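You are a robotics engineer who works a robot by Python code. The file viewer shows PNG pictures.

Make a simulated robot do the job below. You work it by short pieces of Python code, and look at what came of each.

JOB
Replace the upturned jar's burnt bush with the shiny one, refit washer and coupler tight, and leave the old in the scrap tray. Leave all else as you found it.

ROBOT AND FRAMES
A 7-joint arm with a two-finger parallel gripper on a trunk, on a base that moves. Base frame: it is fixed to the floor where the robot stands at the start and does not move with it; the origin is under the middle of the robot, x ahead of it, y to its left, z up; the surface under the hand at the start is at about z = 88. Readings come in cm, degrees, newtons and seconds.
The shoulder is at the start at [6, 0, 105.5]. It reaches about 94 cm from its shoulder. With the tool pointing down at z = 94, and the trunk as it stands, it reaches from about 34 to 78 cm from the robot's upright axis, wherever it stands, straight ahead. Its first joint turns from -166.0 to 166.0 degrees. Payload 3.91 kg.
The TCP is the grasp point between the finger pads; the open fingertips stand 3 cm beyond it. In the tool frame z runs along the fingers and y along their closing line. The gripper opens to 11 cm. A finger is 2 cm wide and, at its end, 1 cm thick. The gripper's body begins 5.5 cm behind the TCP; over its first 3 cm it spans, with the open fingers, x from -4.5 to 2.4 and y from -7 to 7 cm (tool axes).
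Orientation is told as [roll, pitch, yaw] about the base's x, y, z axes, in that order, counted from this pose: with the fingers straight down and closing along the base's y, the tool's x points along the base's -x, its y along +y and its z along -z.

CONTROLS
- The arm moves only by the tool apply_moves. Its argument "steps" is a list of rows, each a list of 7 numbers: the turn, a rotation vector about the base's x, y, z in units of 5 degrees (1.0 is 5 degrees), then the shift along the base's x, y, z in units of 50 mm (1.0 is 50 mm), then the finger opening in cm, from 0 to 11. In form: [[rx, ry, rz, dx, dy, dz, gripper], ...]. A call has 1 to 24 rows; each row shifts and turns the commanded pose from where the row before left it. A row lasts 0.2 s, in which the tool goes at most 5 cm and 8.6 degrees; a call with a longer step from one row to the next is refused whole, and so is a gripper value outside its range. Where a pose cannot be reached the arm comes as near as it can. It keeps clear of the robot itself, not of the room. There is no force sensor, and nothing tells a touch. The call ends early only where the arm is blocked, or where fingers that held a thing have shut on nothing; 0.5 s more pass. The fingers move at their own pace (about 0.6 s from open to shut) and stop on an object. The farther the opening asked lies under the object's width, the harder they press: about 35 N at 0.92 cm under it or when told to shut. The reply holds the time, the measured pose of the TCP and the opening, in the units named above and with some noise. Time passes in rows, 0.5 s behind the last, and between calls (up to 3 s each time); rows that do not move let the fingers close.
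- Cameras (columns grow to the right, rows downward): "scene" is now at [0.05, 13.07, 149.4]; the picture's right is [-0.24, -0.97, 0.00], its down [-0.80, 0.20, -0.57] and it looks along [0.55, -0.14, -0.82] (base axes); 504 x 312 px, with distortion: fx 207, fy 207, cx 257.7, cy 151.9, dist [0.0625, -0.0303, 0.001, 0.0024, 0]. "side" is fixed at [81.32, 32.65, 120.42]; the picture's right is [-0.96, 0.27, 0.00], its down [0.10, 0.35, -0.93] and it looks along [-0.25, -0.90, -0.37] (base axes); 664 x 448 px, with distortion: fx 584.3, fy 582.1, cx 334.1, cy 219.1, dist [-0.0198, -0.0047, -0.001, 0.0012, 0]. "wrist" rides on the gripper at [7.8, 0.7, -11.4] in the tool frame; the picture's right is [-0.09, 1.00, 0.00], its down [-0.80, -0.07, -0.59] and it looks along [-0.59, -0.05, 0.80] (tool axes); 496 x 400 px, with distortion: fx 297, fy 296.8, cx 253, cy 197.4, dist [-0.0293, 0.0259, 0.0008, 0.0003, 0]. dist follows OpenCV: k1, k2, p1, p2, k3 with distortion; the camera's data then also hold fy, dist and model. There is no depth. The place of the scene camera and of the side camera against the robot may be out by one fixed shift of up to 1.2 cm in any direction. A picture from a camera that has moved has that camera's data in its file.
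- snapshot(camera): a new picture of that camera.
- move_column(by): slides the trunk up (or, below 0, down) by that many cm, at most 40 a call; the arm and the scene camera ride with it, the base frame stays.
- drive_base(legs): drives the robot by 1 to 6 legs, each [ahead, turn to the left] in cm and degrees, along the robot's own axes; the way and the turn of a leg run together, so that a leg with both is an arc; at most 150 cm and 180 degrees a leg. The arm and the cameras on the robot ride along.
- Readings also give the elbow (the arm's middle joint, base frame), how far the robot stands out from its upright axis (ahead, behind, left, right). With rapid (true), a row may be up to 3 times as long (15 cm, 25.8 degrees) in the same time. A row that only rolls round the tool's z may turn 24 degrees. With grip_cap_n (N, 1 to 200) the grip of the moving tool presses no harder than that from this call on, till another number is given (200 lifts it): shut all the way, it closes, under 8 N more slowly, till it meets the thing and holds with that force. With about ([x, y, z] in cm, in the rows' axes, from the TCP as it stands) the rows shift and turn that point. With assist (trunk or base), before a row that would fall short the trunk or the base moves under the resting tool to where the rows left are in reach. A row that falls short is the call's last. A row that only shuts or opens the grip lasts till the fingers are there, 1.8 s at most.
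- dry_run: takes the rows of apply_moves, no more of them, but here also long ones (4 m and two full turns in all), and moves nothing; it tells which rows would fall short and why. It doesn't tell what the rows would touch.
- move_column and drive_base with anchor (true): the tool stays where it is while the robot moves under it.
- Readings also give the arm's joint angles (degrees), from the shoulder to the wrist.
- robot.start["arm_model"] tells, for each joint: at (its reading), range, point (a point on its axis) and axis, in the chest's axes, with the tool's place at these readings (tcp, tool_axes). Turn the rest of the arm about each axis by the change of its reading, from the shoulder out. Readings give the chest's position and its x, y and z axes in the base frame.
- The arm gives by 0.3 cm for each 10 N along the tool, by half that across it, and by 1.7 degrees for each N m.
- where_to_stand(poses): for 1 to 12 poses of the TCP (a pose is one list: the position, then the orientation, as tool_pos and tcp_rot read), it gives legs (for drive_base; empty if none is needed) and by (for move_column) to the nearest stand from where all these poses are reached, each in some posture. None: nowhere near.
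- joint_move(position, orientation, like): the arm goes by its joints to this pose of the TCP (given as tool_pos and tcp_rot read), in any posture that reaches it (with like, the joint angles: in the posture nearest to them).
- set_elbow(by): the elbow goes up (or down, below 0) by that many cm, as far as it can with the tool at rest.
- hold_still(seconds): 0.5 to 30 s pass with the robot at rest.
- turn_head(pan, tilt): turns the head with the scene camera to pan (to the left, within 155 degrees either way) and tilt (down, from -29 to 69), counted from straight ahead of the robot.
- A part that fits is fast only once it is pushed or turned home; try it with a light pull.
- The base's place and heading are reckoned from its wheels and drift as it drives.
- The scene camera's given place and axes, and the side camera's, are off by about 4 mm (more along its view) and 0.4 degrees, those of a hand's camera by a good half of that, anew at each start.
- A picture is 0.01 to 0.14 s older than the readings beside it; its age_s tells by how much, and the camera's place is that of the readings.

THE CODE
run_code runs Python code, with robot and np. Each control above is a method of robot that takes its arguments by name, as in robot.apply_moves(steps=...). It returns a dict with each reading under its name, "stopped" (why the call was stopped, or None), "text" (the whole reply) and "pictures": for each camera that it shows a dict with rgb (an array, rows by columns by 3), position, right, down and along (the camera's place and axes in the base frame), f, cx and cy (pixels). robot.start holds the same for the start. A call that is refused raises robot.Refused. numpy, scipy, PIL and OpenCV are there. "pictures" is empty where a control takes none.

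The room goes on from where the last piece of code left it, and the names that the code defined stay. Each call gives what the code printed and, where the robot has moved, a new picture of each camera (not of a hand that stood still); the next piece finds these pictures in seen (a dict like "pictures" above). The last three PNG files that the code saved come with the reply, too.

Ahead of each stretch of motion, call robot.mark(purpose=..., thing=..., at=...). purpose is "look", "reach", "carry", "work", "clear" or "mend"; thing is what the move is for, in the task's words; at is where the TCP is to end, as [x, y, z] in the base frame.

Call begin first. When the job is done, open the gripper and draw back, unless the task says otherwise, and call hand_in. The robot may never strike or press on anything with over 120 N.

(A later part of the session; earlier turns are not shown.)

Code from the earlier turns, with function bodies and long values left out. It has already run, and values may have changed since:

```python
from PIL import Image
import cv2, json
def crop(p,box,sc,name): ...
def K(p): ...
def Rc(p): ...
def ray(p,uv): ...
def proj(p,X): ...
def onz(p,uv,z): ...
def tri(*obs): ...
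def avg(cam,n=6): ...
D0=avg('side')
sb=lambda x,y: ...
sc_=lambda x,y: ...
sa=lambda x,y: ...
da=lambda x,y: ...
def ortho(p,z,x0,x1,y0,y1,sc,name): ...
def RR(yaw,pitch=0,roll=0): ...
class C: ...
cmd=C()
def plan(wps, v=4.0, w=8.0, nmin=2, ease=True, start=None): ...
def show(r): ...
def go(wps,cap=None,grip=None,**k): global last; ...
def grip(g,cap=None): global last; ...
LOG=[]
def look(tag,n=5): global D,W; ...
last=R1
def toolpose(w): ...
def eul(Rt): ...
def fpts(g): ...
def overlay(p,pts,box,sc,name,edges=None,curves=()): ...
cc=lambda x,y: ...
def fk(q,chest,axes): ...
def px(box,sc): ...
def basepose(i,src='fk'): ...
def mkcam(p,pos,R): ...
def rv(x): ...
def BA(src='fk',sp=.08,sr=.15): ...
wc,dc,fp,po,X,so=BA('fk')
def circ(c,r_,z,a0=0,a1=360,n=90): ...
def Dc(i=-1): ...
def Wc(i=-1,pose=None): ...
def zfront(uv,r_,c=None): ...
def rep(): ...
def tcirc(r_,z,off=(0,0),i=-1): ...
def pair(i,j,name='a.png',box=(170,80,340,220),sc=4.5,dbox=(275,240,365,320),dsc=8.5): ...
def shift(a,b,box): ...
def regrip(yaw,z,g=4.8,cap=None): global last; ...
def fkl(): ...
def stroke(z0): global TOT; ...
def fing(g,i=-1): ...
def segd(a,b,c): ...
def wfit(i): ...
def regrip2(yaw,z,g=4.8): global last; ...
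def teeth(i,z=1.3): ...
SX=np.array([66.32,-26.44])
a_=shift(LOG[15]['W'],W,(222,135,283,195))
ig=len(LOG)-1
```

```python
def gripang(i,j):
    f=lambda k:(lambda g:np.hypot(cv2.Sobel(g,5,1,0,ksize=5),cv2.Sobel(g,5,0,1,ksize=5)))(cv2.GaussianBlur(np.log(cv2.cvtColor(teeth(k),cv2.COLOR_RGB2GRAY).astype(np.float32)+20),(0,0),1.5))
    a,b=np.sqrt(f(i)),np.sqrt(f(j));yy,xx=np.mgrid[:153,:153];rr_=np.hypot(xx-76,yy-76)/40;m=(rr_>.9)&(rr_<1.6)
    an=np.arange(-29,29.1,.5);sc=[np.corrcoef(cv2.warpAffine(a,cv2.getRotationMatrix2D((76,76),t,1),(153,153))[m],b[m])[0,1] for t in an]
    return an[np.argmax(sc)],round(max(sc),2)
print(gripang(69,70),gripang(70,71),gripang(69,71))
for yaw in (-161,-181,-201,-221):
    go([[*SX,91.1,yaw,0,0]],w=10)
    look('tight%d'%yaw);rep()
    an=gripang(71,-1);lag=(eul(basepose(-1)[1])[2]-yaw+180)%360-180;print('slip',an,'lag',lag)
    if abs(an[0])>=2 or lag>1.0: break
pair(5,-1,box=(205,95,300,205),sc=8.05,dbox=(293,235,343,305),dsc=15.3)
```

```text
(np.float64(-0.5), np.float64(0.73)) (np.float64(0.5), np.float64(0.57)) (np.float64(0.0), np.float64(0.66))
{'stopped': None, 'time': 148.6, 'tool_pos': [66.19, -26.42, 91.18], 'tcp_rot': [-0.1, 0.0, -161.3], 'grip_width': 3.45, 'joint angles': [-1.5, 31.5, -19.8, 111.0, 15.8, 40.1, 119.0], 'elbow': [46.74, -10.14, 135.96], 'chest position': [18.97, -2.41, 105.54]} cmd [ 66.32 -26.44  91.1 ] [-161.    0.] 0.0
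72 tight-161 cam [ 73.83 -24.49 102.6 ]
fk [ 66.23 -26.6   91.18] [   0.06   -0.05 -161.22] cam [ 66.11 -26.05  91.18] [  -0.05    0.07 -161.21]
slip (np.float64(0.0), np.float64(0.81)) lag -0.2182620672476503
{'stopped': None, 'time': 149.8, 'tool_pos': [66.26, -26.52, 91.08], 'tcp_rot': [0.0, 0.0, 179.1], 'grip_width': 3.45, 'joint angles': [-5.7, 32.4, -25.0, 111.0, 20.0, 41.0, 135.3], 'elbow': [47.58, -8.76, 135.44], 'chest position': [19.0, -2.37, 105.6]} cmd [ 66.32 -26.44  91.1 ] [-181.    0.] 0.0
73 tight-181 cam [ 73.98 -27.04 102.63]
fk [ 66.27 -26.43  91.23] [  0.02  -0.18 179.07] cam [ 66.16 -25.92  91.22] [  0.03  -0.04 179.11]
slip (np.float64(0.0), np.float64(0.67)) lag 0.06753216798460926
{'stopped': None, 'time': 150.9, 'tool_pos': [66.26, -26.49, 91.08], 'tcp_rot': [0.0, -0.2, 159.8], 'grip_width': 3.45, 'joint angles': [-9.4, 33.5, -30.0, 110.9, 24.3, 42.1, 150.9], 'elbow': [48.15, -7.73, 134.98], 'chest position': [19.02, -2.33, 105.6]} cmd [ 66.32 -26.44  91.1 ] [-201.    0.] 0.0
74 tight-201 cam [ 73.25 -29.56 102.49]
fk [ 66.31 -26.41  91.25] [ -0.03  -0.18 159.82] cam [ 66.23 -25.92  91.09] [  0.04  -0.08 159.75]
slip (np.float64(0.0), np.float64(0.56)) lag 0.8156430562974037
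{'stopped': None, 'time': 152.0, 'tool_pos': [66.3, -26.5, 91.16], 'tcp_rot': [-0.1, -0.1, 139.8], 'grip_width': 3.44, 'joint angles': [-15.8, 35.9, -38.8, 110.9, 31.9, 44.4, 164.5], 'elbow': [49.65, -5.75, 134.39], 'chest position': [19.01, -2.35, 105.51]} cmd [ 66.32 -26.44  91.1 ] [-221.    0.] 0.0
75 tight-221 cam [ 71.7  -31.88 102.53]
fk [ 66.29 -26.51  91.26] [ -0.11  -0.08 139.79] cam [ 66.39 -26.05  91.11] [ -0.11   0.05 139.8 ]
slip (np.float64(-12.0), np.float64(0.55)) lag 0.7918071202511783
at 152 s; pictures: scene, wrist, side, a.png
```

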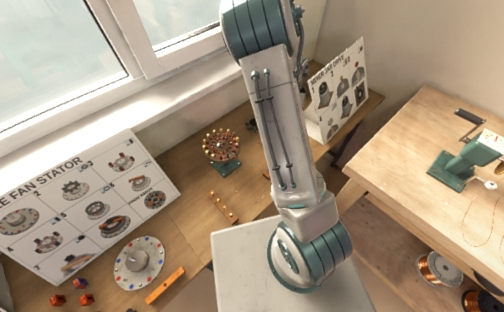

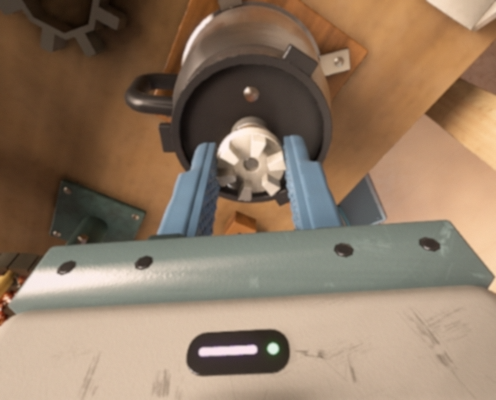

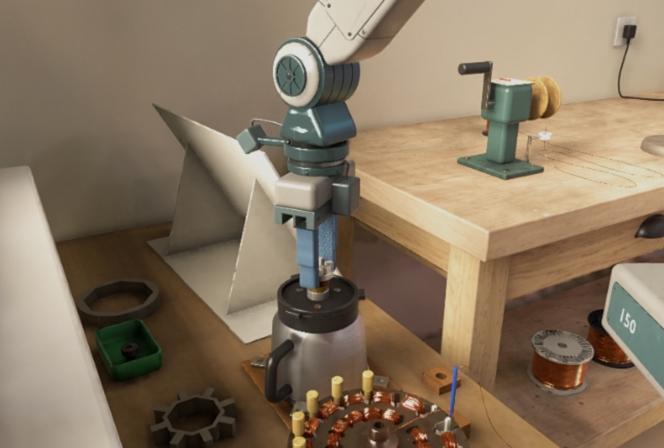

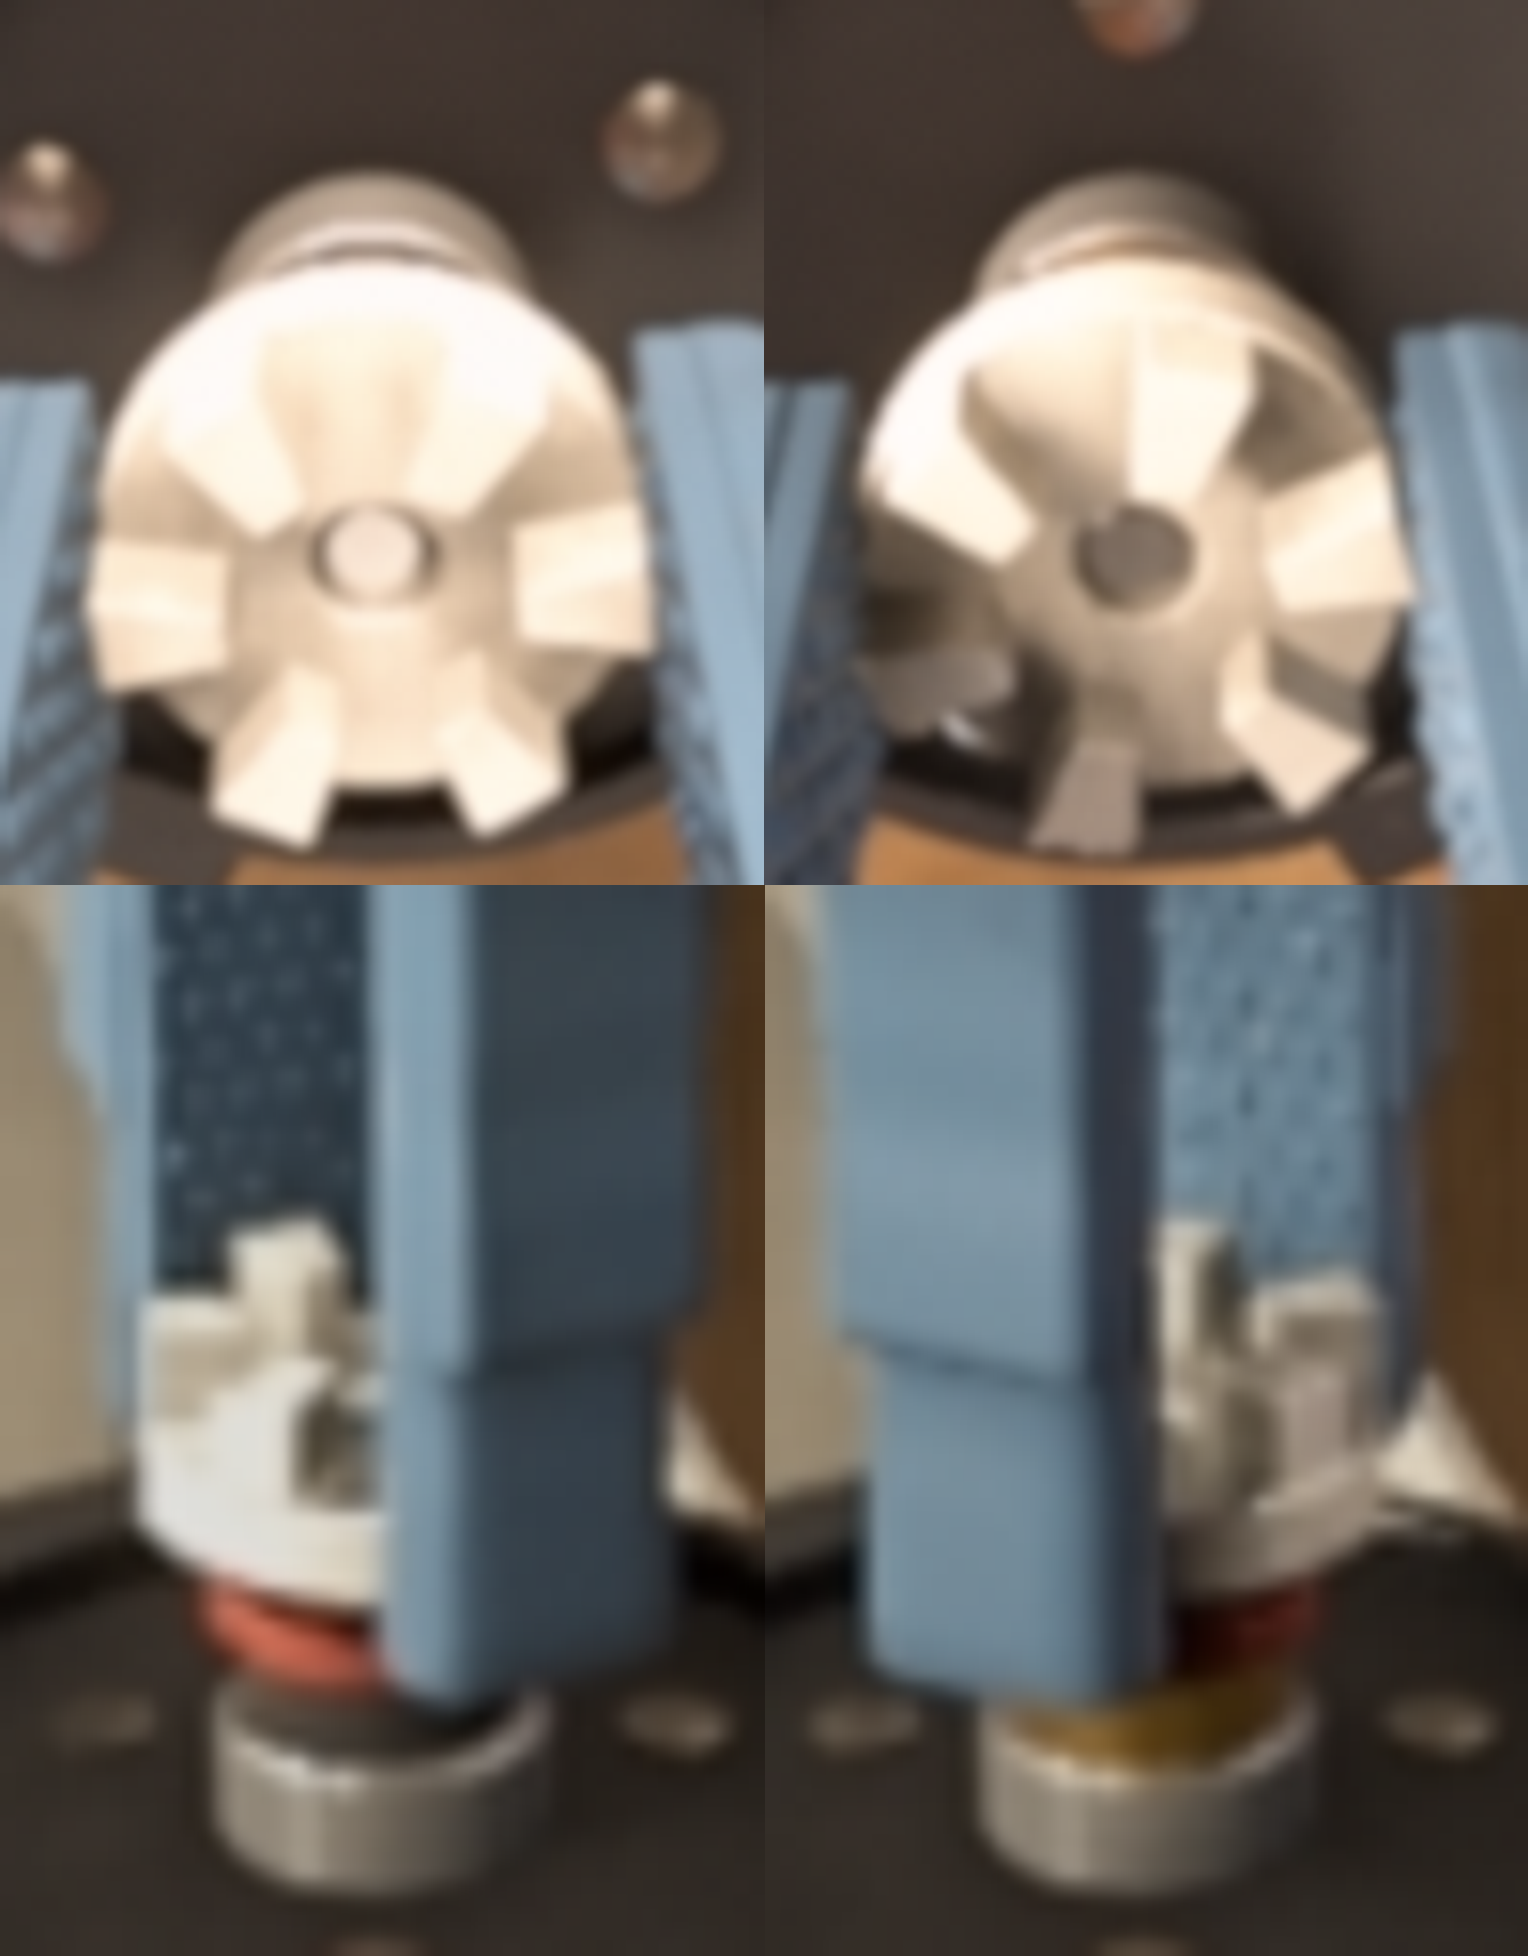

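```python
go([[*SX,91.4,-221,0,0]],nmin=1)
look('coupler pull');rep()
pb=shift(LOG[75]['D'],D,(275,178,358,226));print('body',pb,'coupler',shift(LOG[75]['D'],D,(320,256,335,282)))
assert abs(pb[0][1])<.6
robot.mark(purpose='clear',thing='coupler',at=[58,-22,107])
grip(5.5)
look('coupler let go');print('body',shift(LOG[75]['D'],D,(275,178,358,216)))
go([[66.2,-26.4,95.5,-221,0,7],[58,-22,107,-190,0,11]],v=3.6)
look('end');rep()
a=overlay(Dc(0),None,(285,245,350,315),11.5,None);b=overlay(Dc(),None,(285,245,350,315),11.5,None);Image.fromarray(np.hstack([a,b])).save('a.png')
crop(D,(80,300,180,395),8,'b.png')
for n,bx in dict(jar=(265,305,368,372),card=(150,100,275,340),tray=(92,316,165,345),gear=(148,385,240,438),ring=(75,277,162,318),needle=(420,378,465,425),stator=(285,385,450,438),winder=(455,130,550,180)).items(): print(n,shift(D0,D,bx))
print('disc lower edge',shift(D0,D,(302,276,333,286)))
```

```text
{'stopped': None, 'time': 152.4, 'tool_pos': [66.3, -26.51, 91.16], 'tcp_rot': [-0.1, -0.1, 139.7], 'grip_width': 3.48, 'joint angles': [-17.2, 36.4, -40.7, 110.9, 33.4, 45.1, 163.5], 'elbow': [49.84, -4.77, 133.99], 'chest position': [19.15, -2.31, 105.29]} cmd [ 66.32 -26.44  91.4 ] [-221.    0.] 0.0
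76 coupler pull cam [ 71.83 -31.81 102.49]
fk [ 66.43 -26.44  91.13] [ -0.15  -0.11 139.57] cam [ 66.51 -25.95  91.1 ] [ -0.07  -0.12 139.6 ]
body (array([-0.31, -0.05]), 0.999) coupler (array([-0.02,  0.  ]), 0.988)
{'stopped': None, 'time': 153.1, 'tool_pos': [66.39, -26.46, 91.41], 'tcp_rot': [0.0, -0.1, 139.0], 'grip_width': 5.44, 'joint angles': [-17.5, 36.3, -40.9, 110.7, 33.2, 45.5, 164.3], 'elbow': [49.61, -5.23, 134.33], 'chest position': [19.1, -2.31, 105.33]} cmd [ 66.32 -26.44  91.4 ] [-221.    0.] 5.5
77 coupler let go cam [ 71.84 -31.8  102.83]
body (array([-1.12, -2.97]), 0.996)
{'stopped': None, 'time': 155.1, 'tool_pos': [58.13, -22.08, 107.01], 'tcp_rot': [0.0, 0.1, 170.3], 'grip_width': 10.87, 'joint angles': [-39.1, 6.6, -56.9, 118.7, 6.6, 57.7, 154.1], 'elbow': [32.08, -3.89, 143.07], 'chest position': [19.03, -2.38, 105.4]} cmd [ 58. -22. 107.] [-190.    0.] 11.0
78 end cam [ 65.6  -23.8  118.41]
fk [ 58.04 -22.13 106.96] [  0.02   0.14 170.31] cam [ 58.09 -21.51 106.97] [  0.02   0.23 170.32]
jar (array([-0.  , -0.02]), 0.999)
card (array([-0.04, -0.02]), 0.998)
tray (array([-0.26,  0.07]), 0.984)
gear (array([-0.09,  0.12]), 0.979)
ring (array([0.05, 0.04]), 0.994)
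needle (array([0.01, 0.  ]), 0.966)
stator (array([-0.02,  0.03]), 0.997)
winder (array([0.03, 0.02]), 0.999)
disc lower edge (array([-0.04,  0.01]), 0.998)
at 155 s; pictures: scene, wrist, side, a.png, b.png
```

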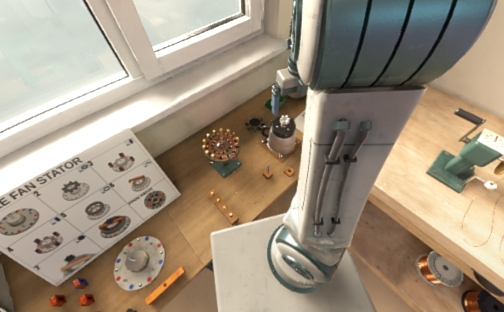

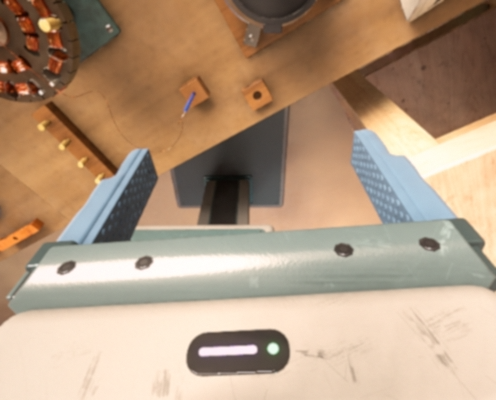

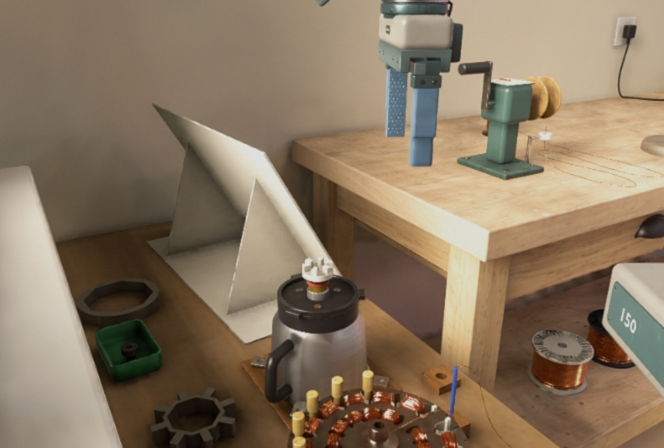

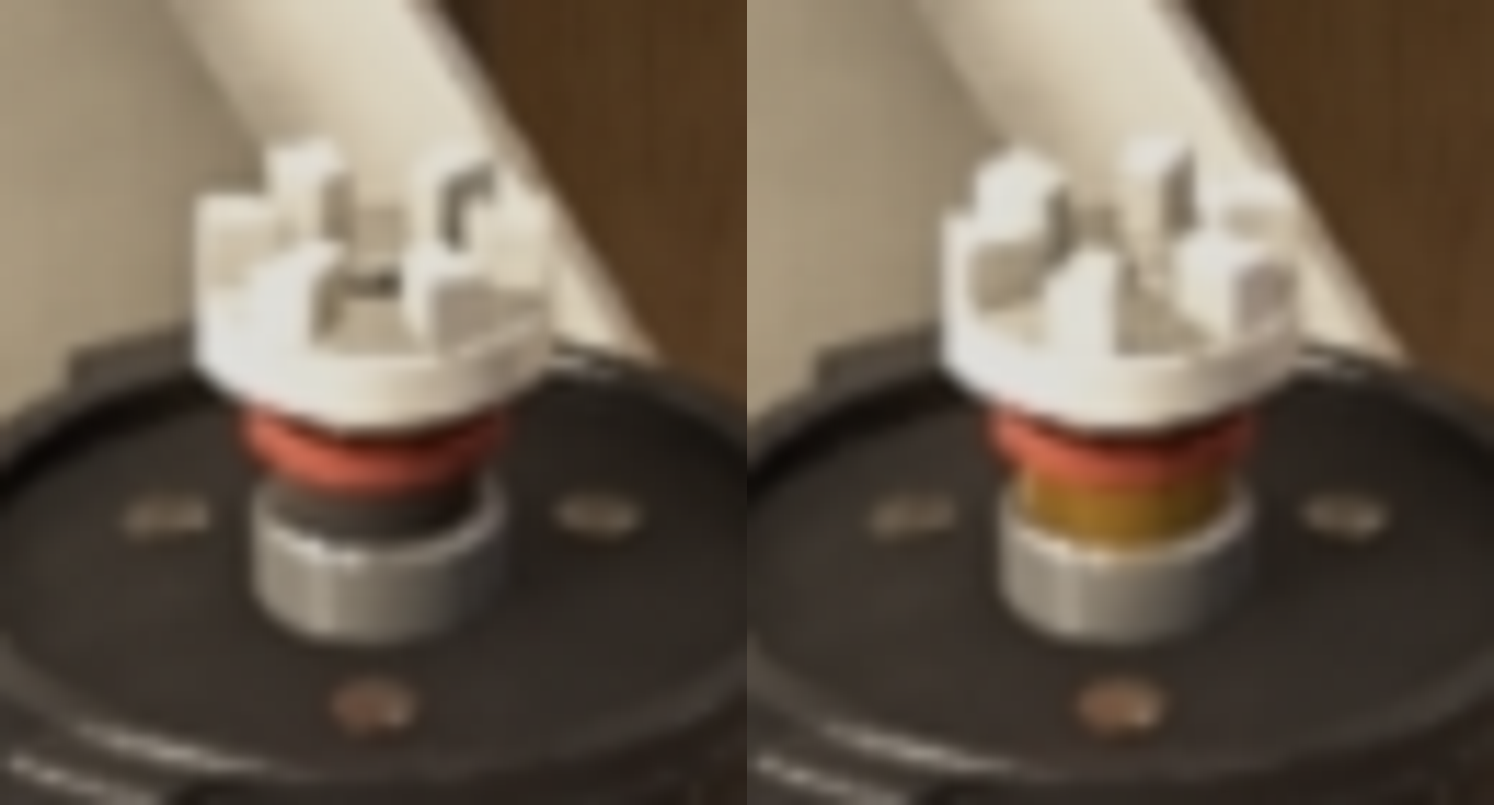

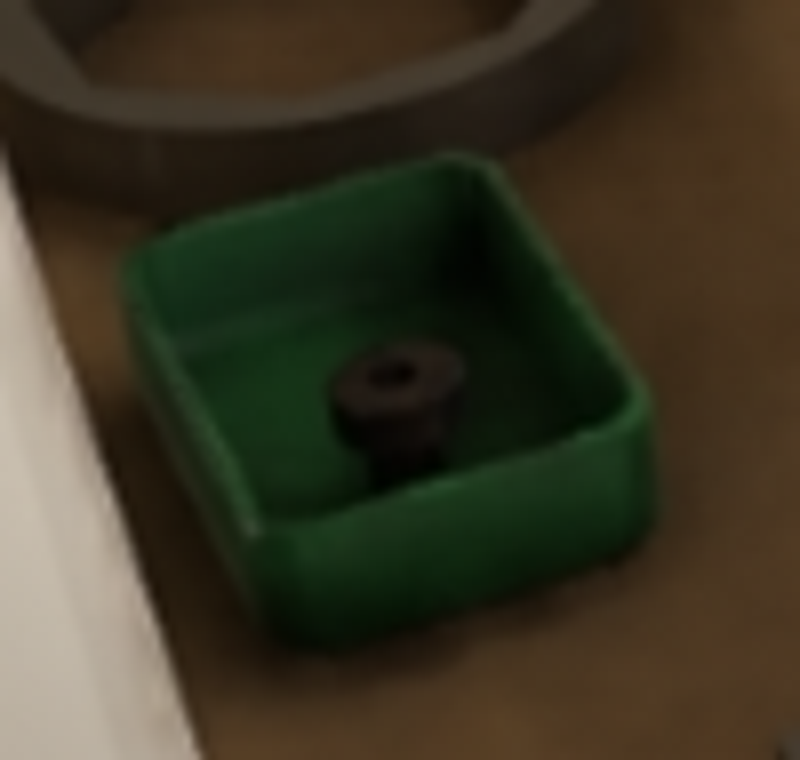

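Request:
hand_in()

```text
Handed in.
```

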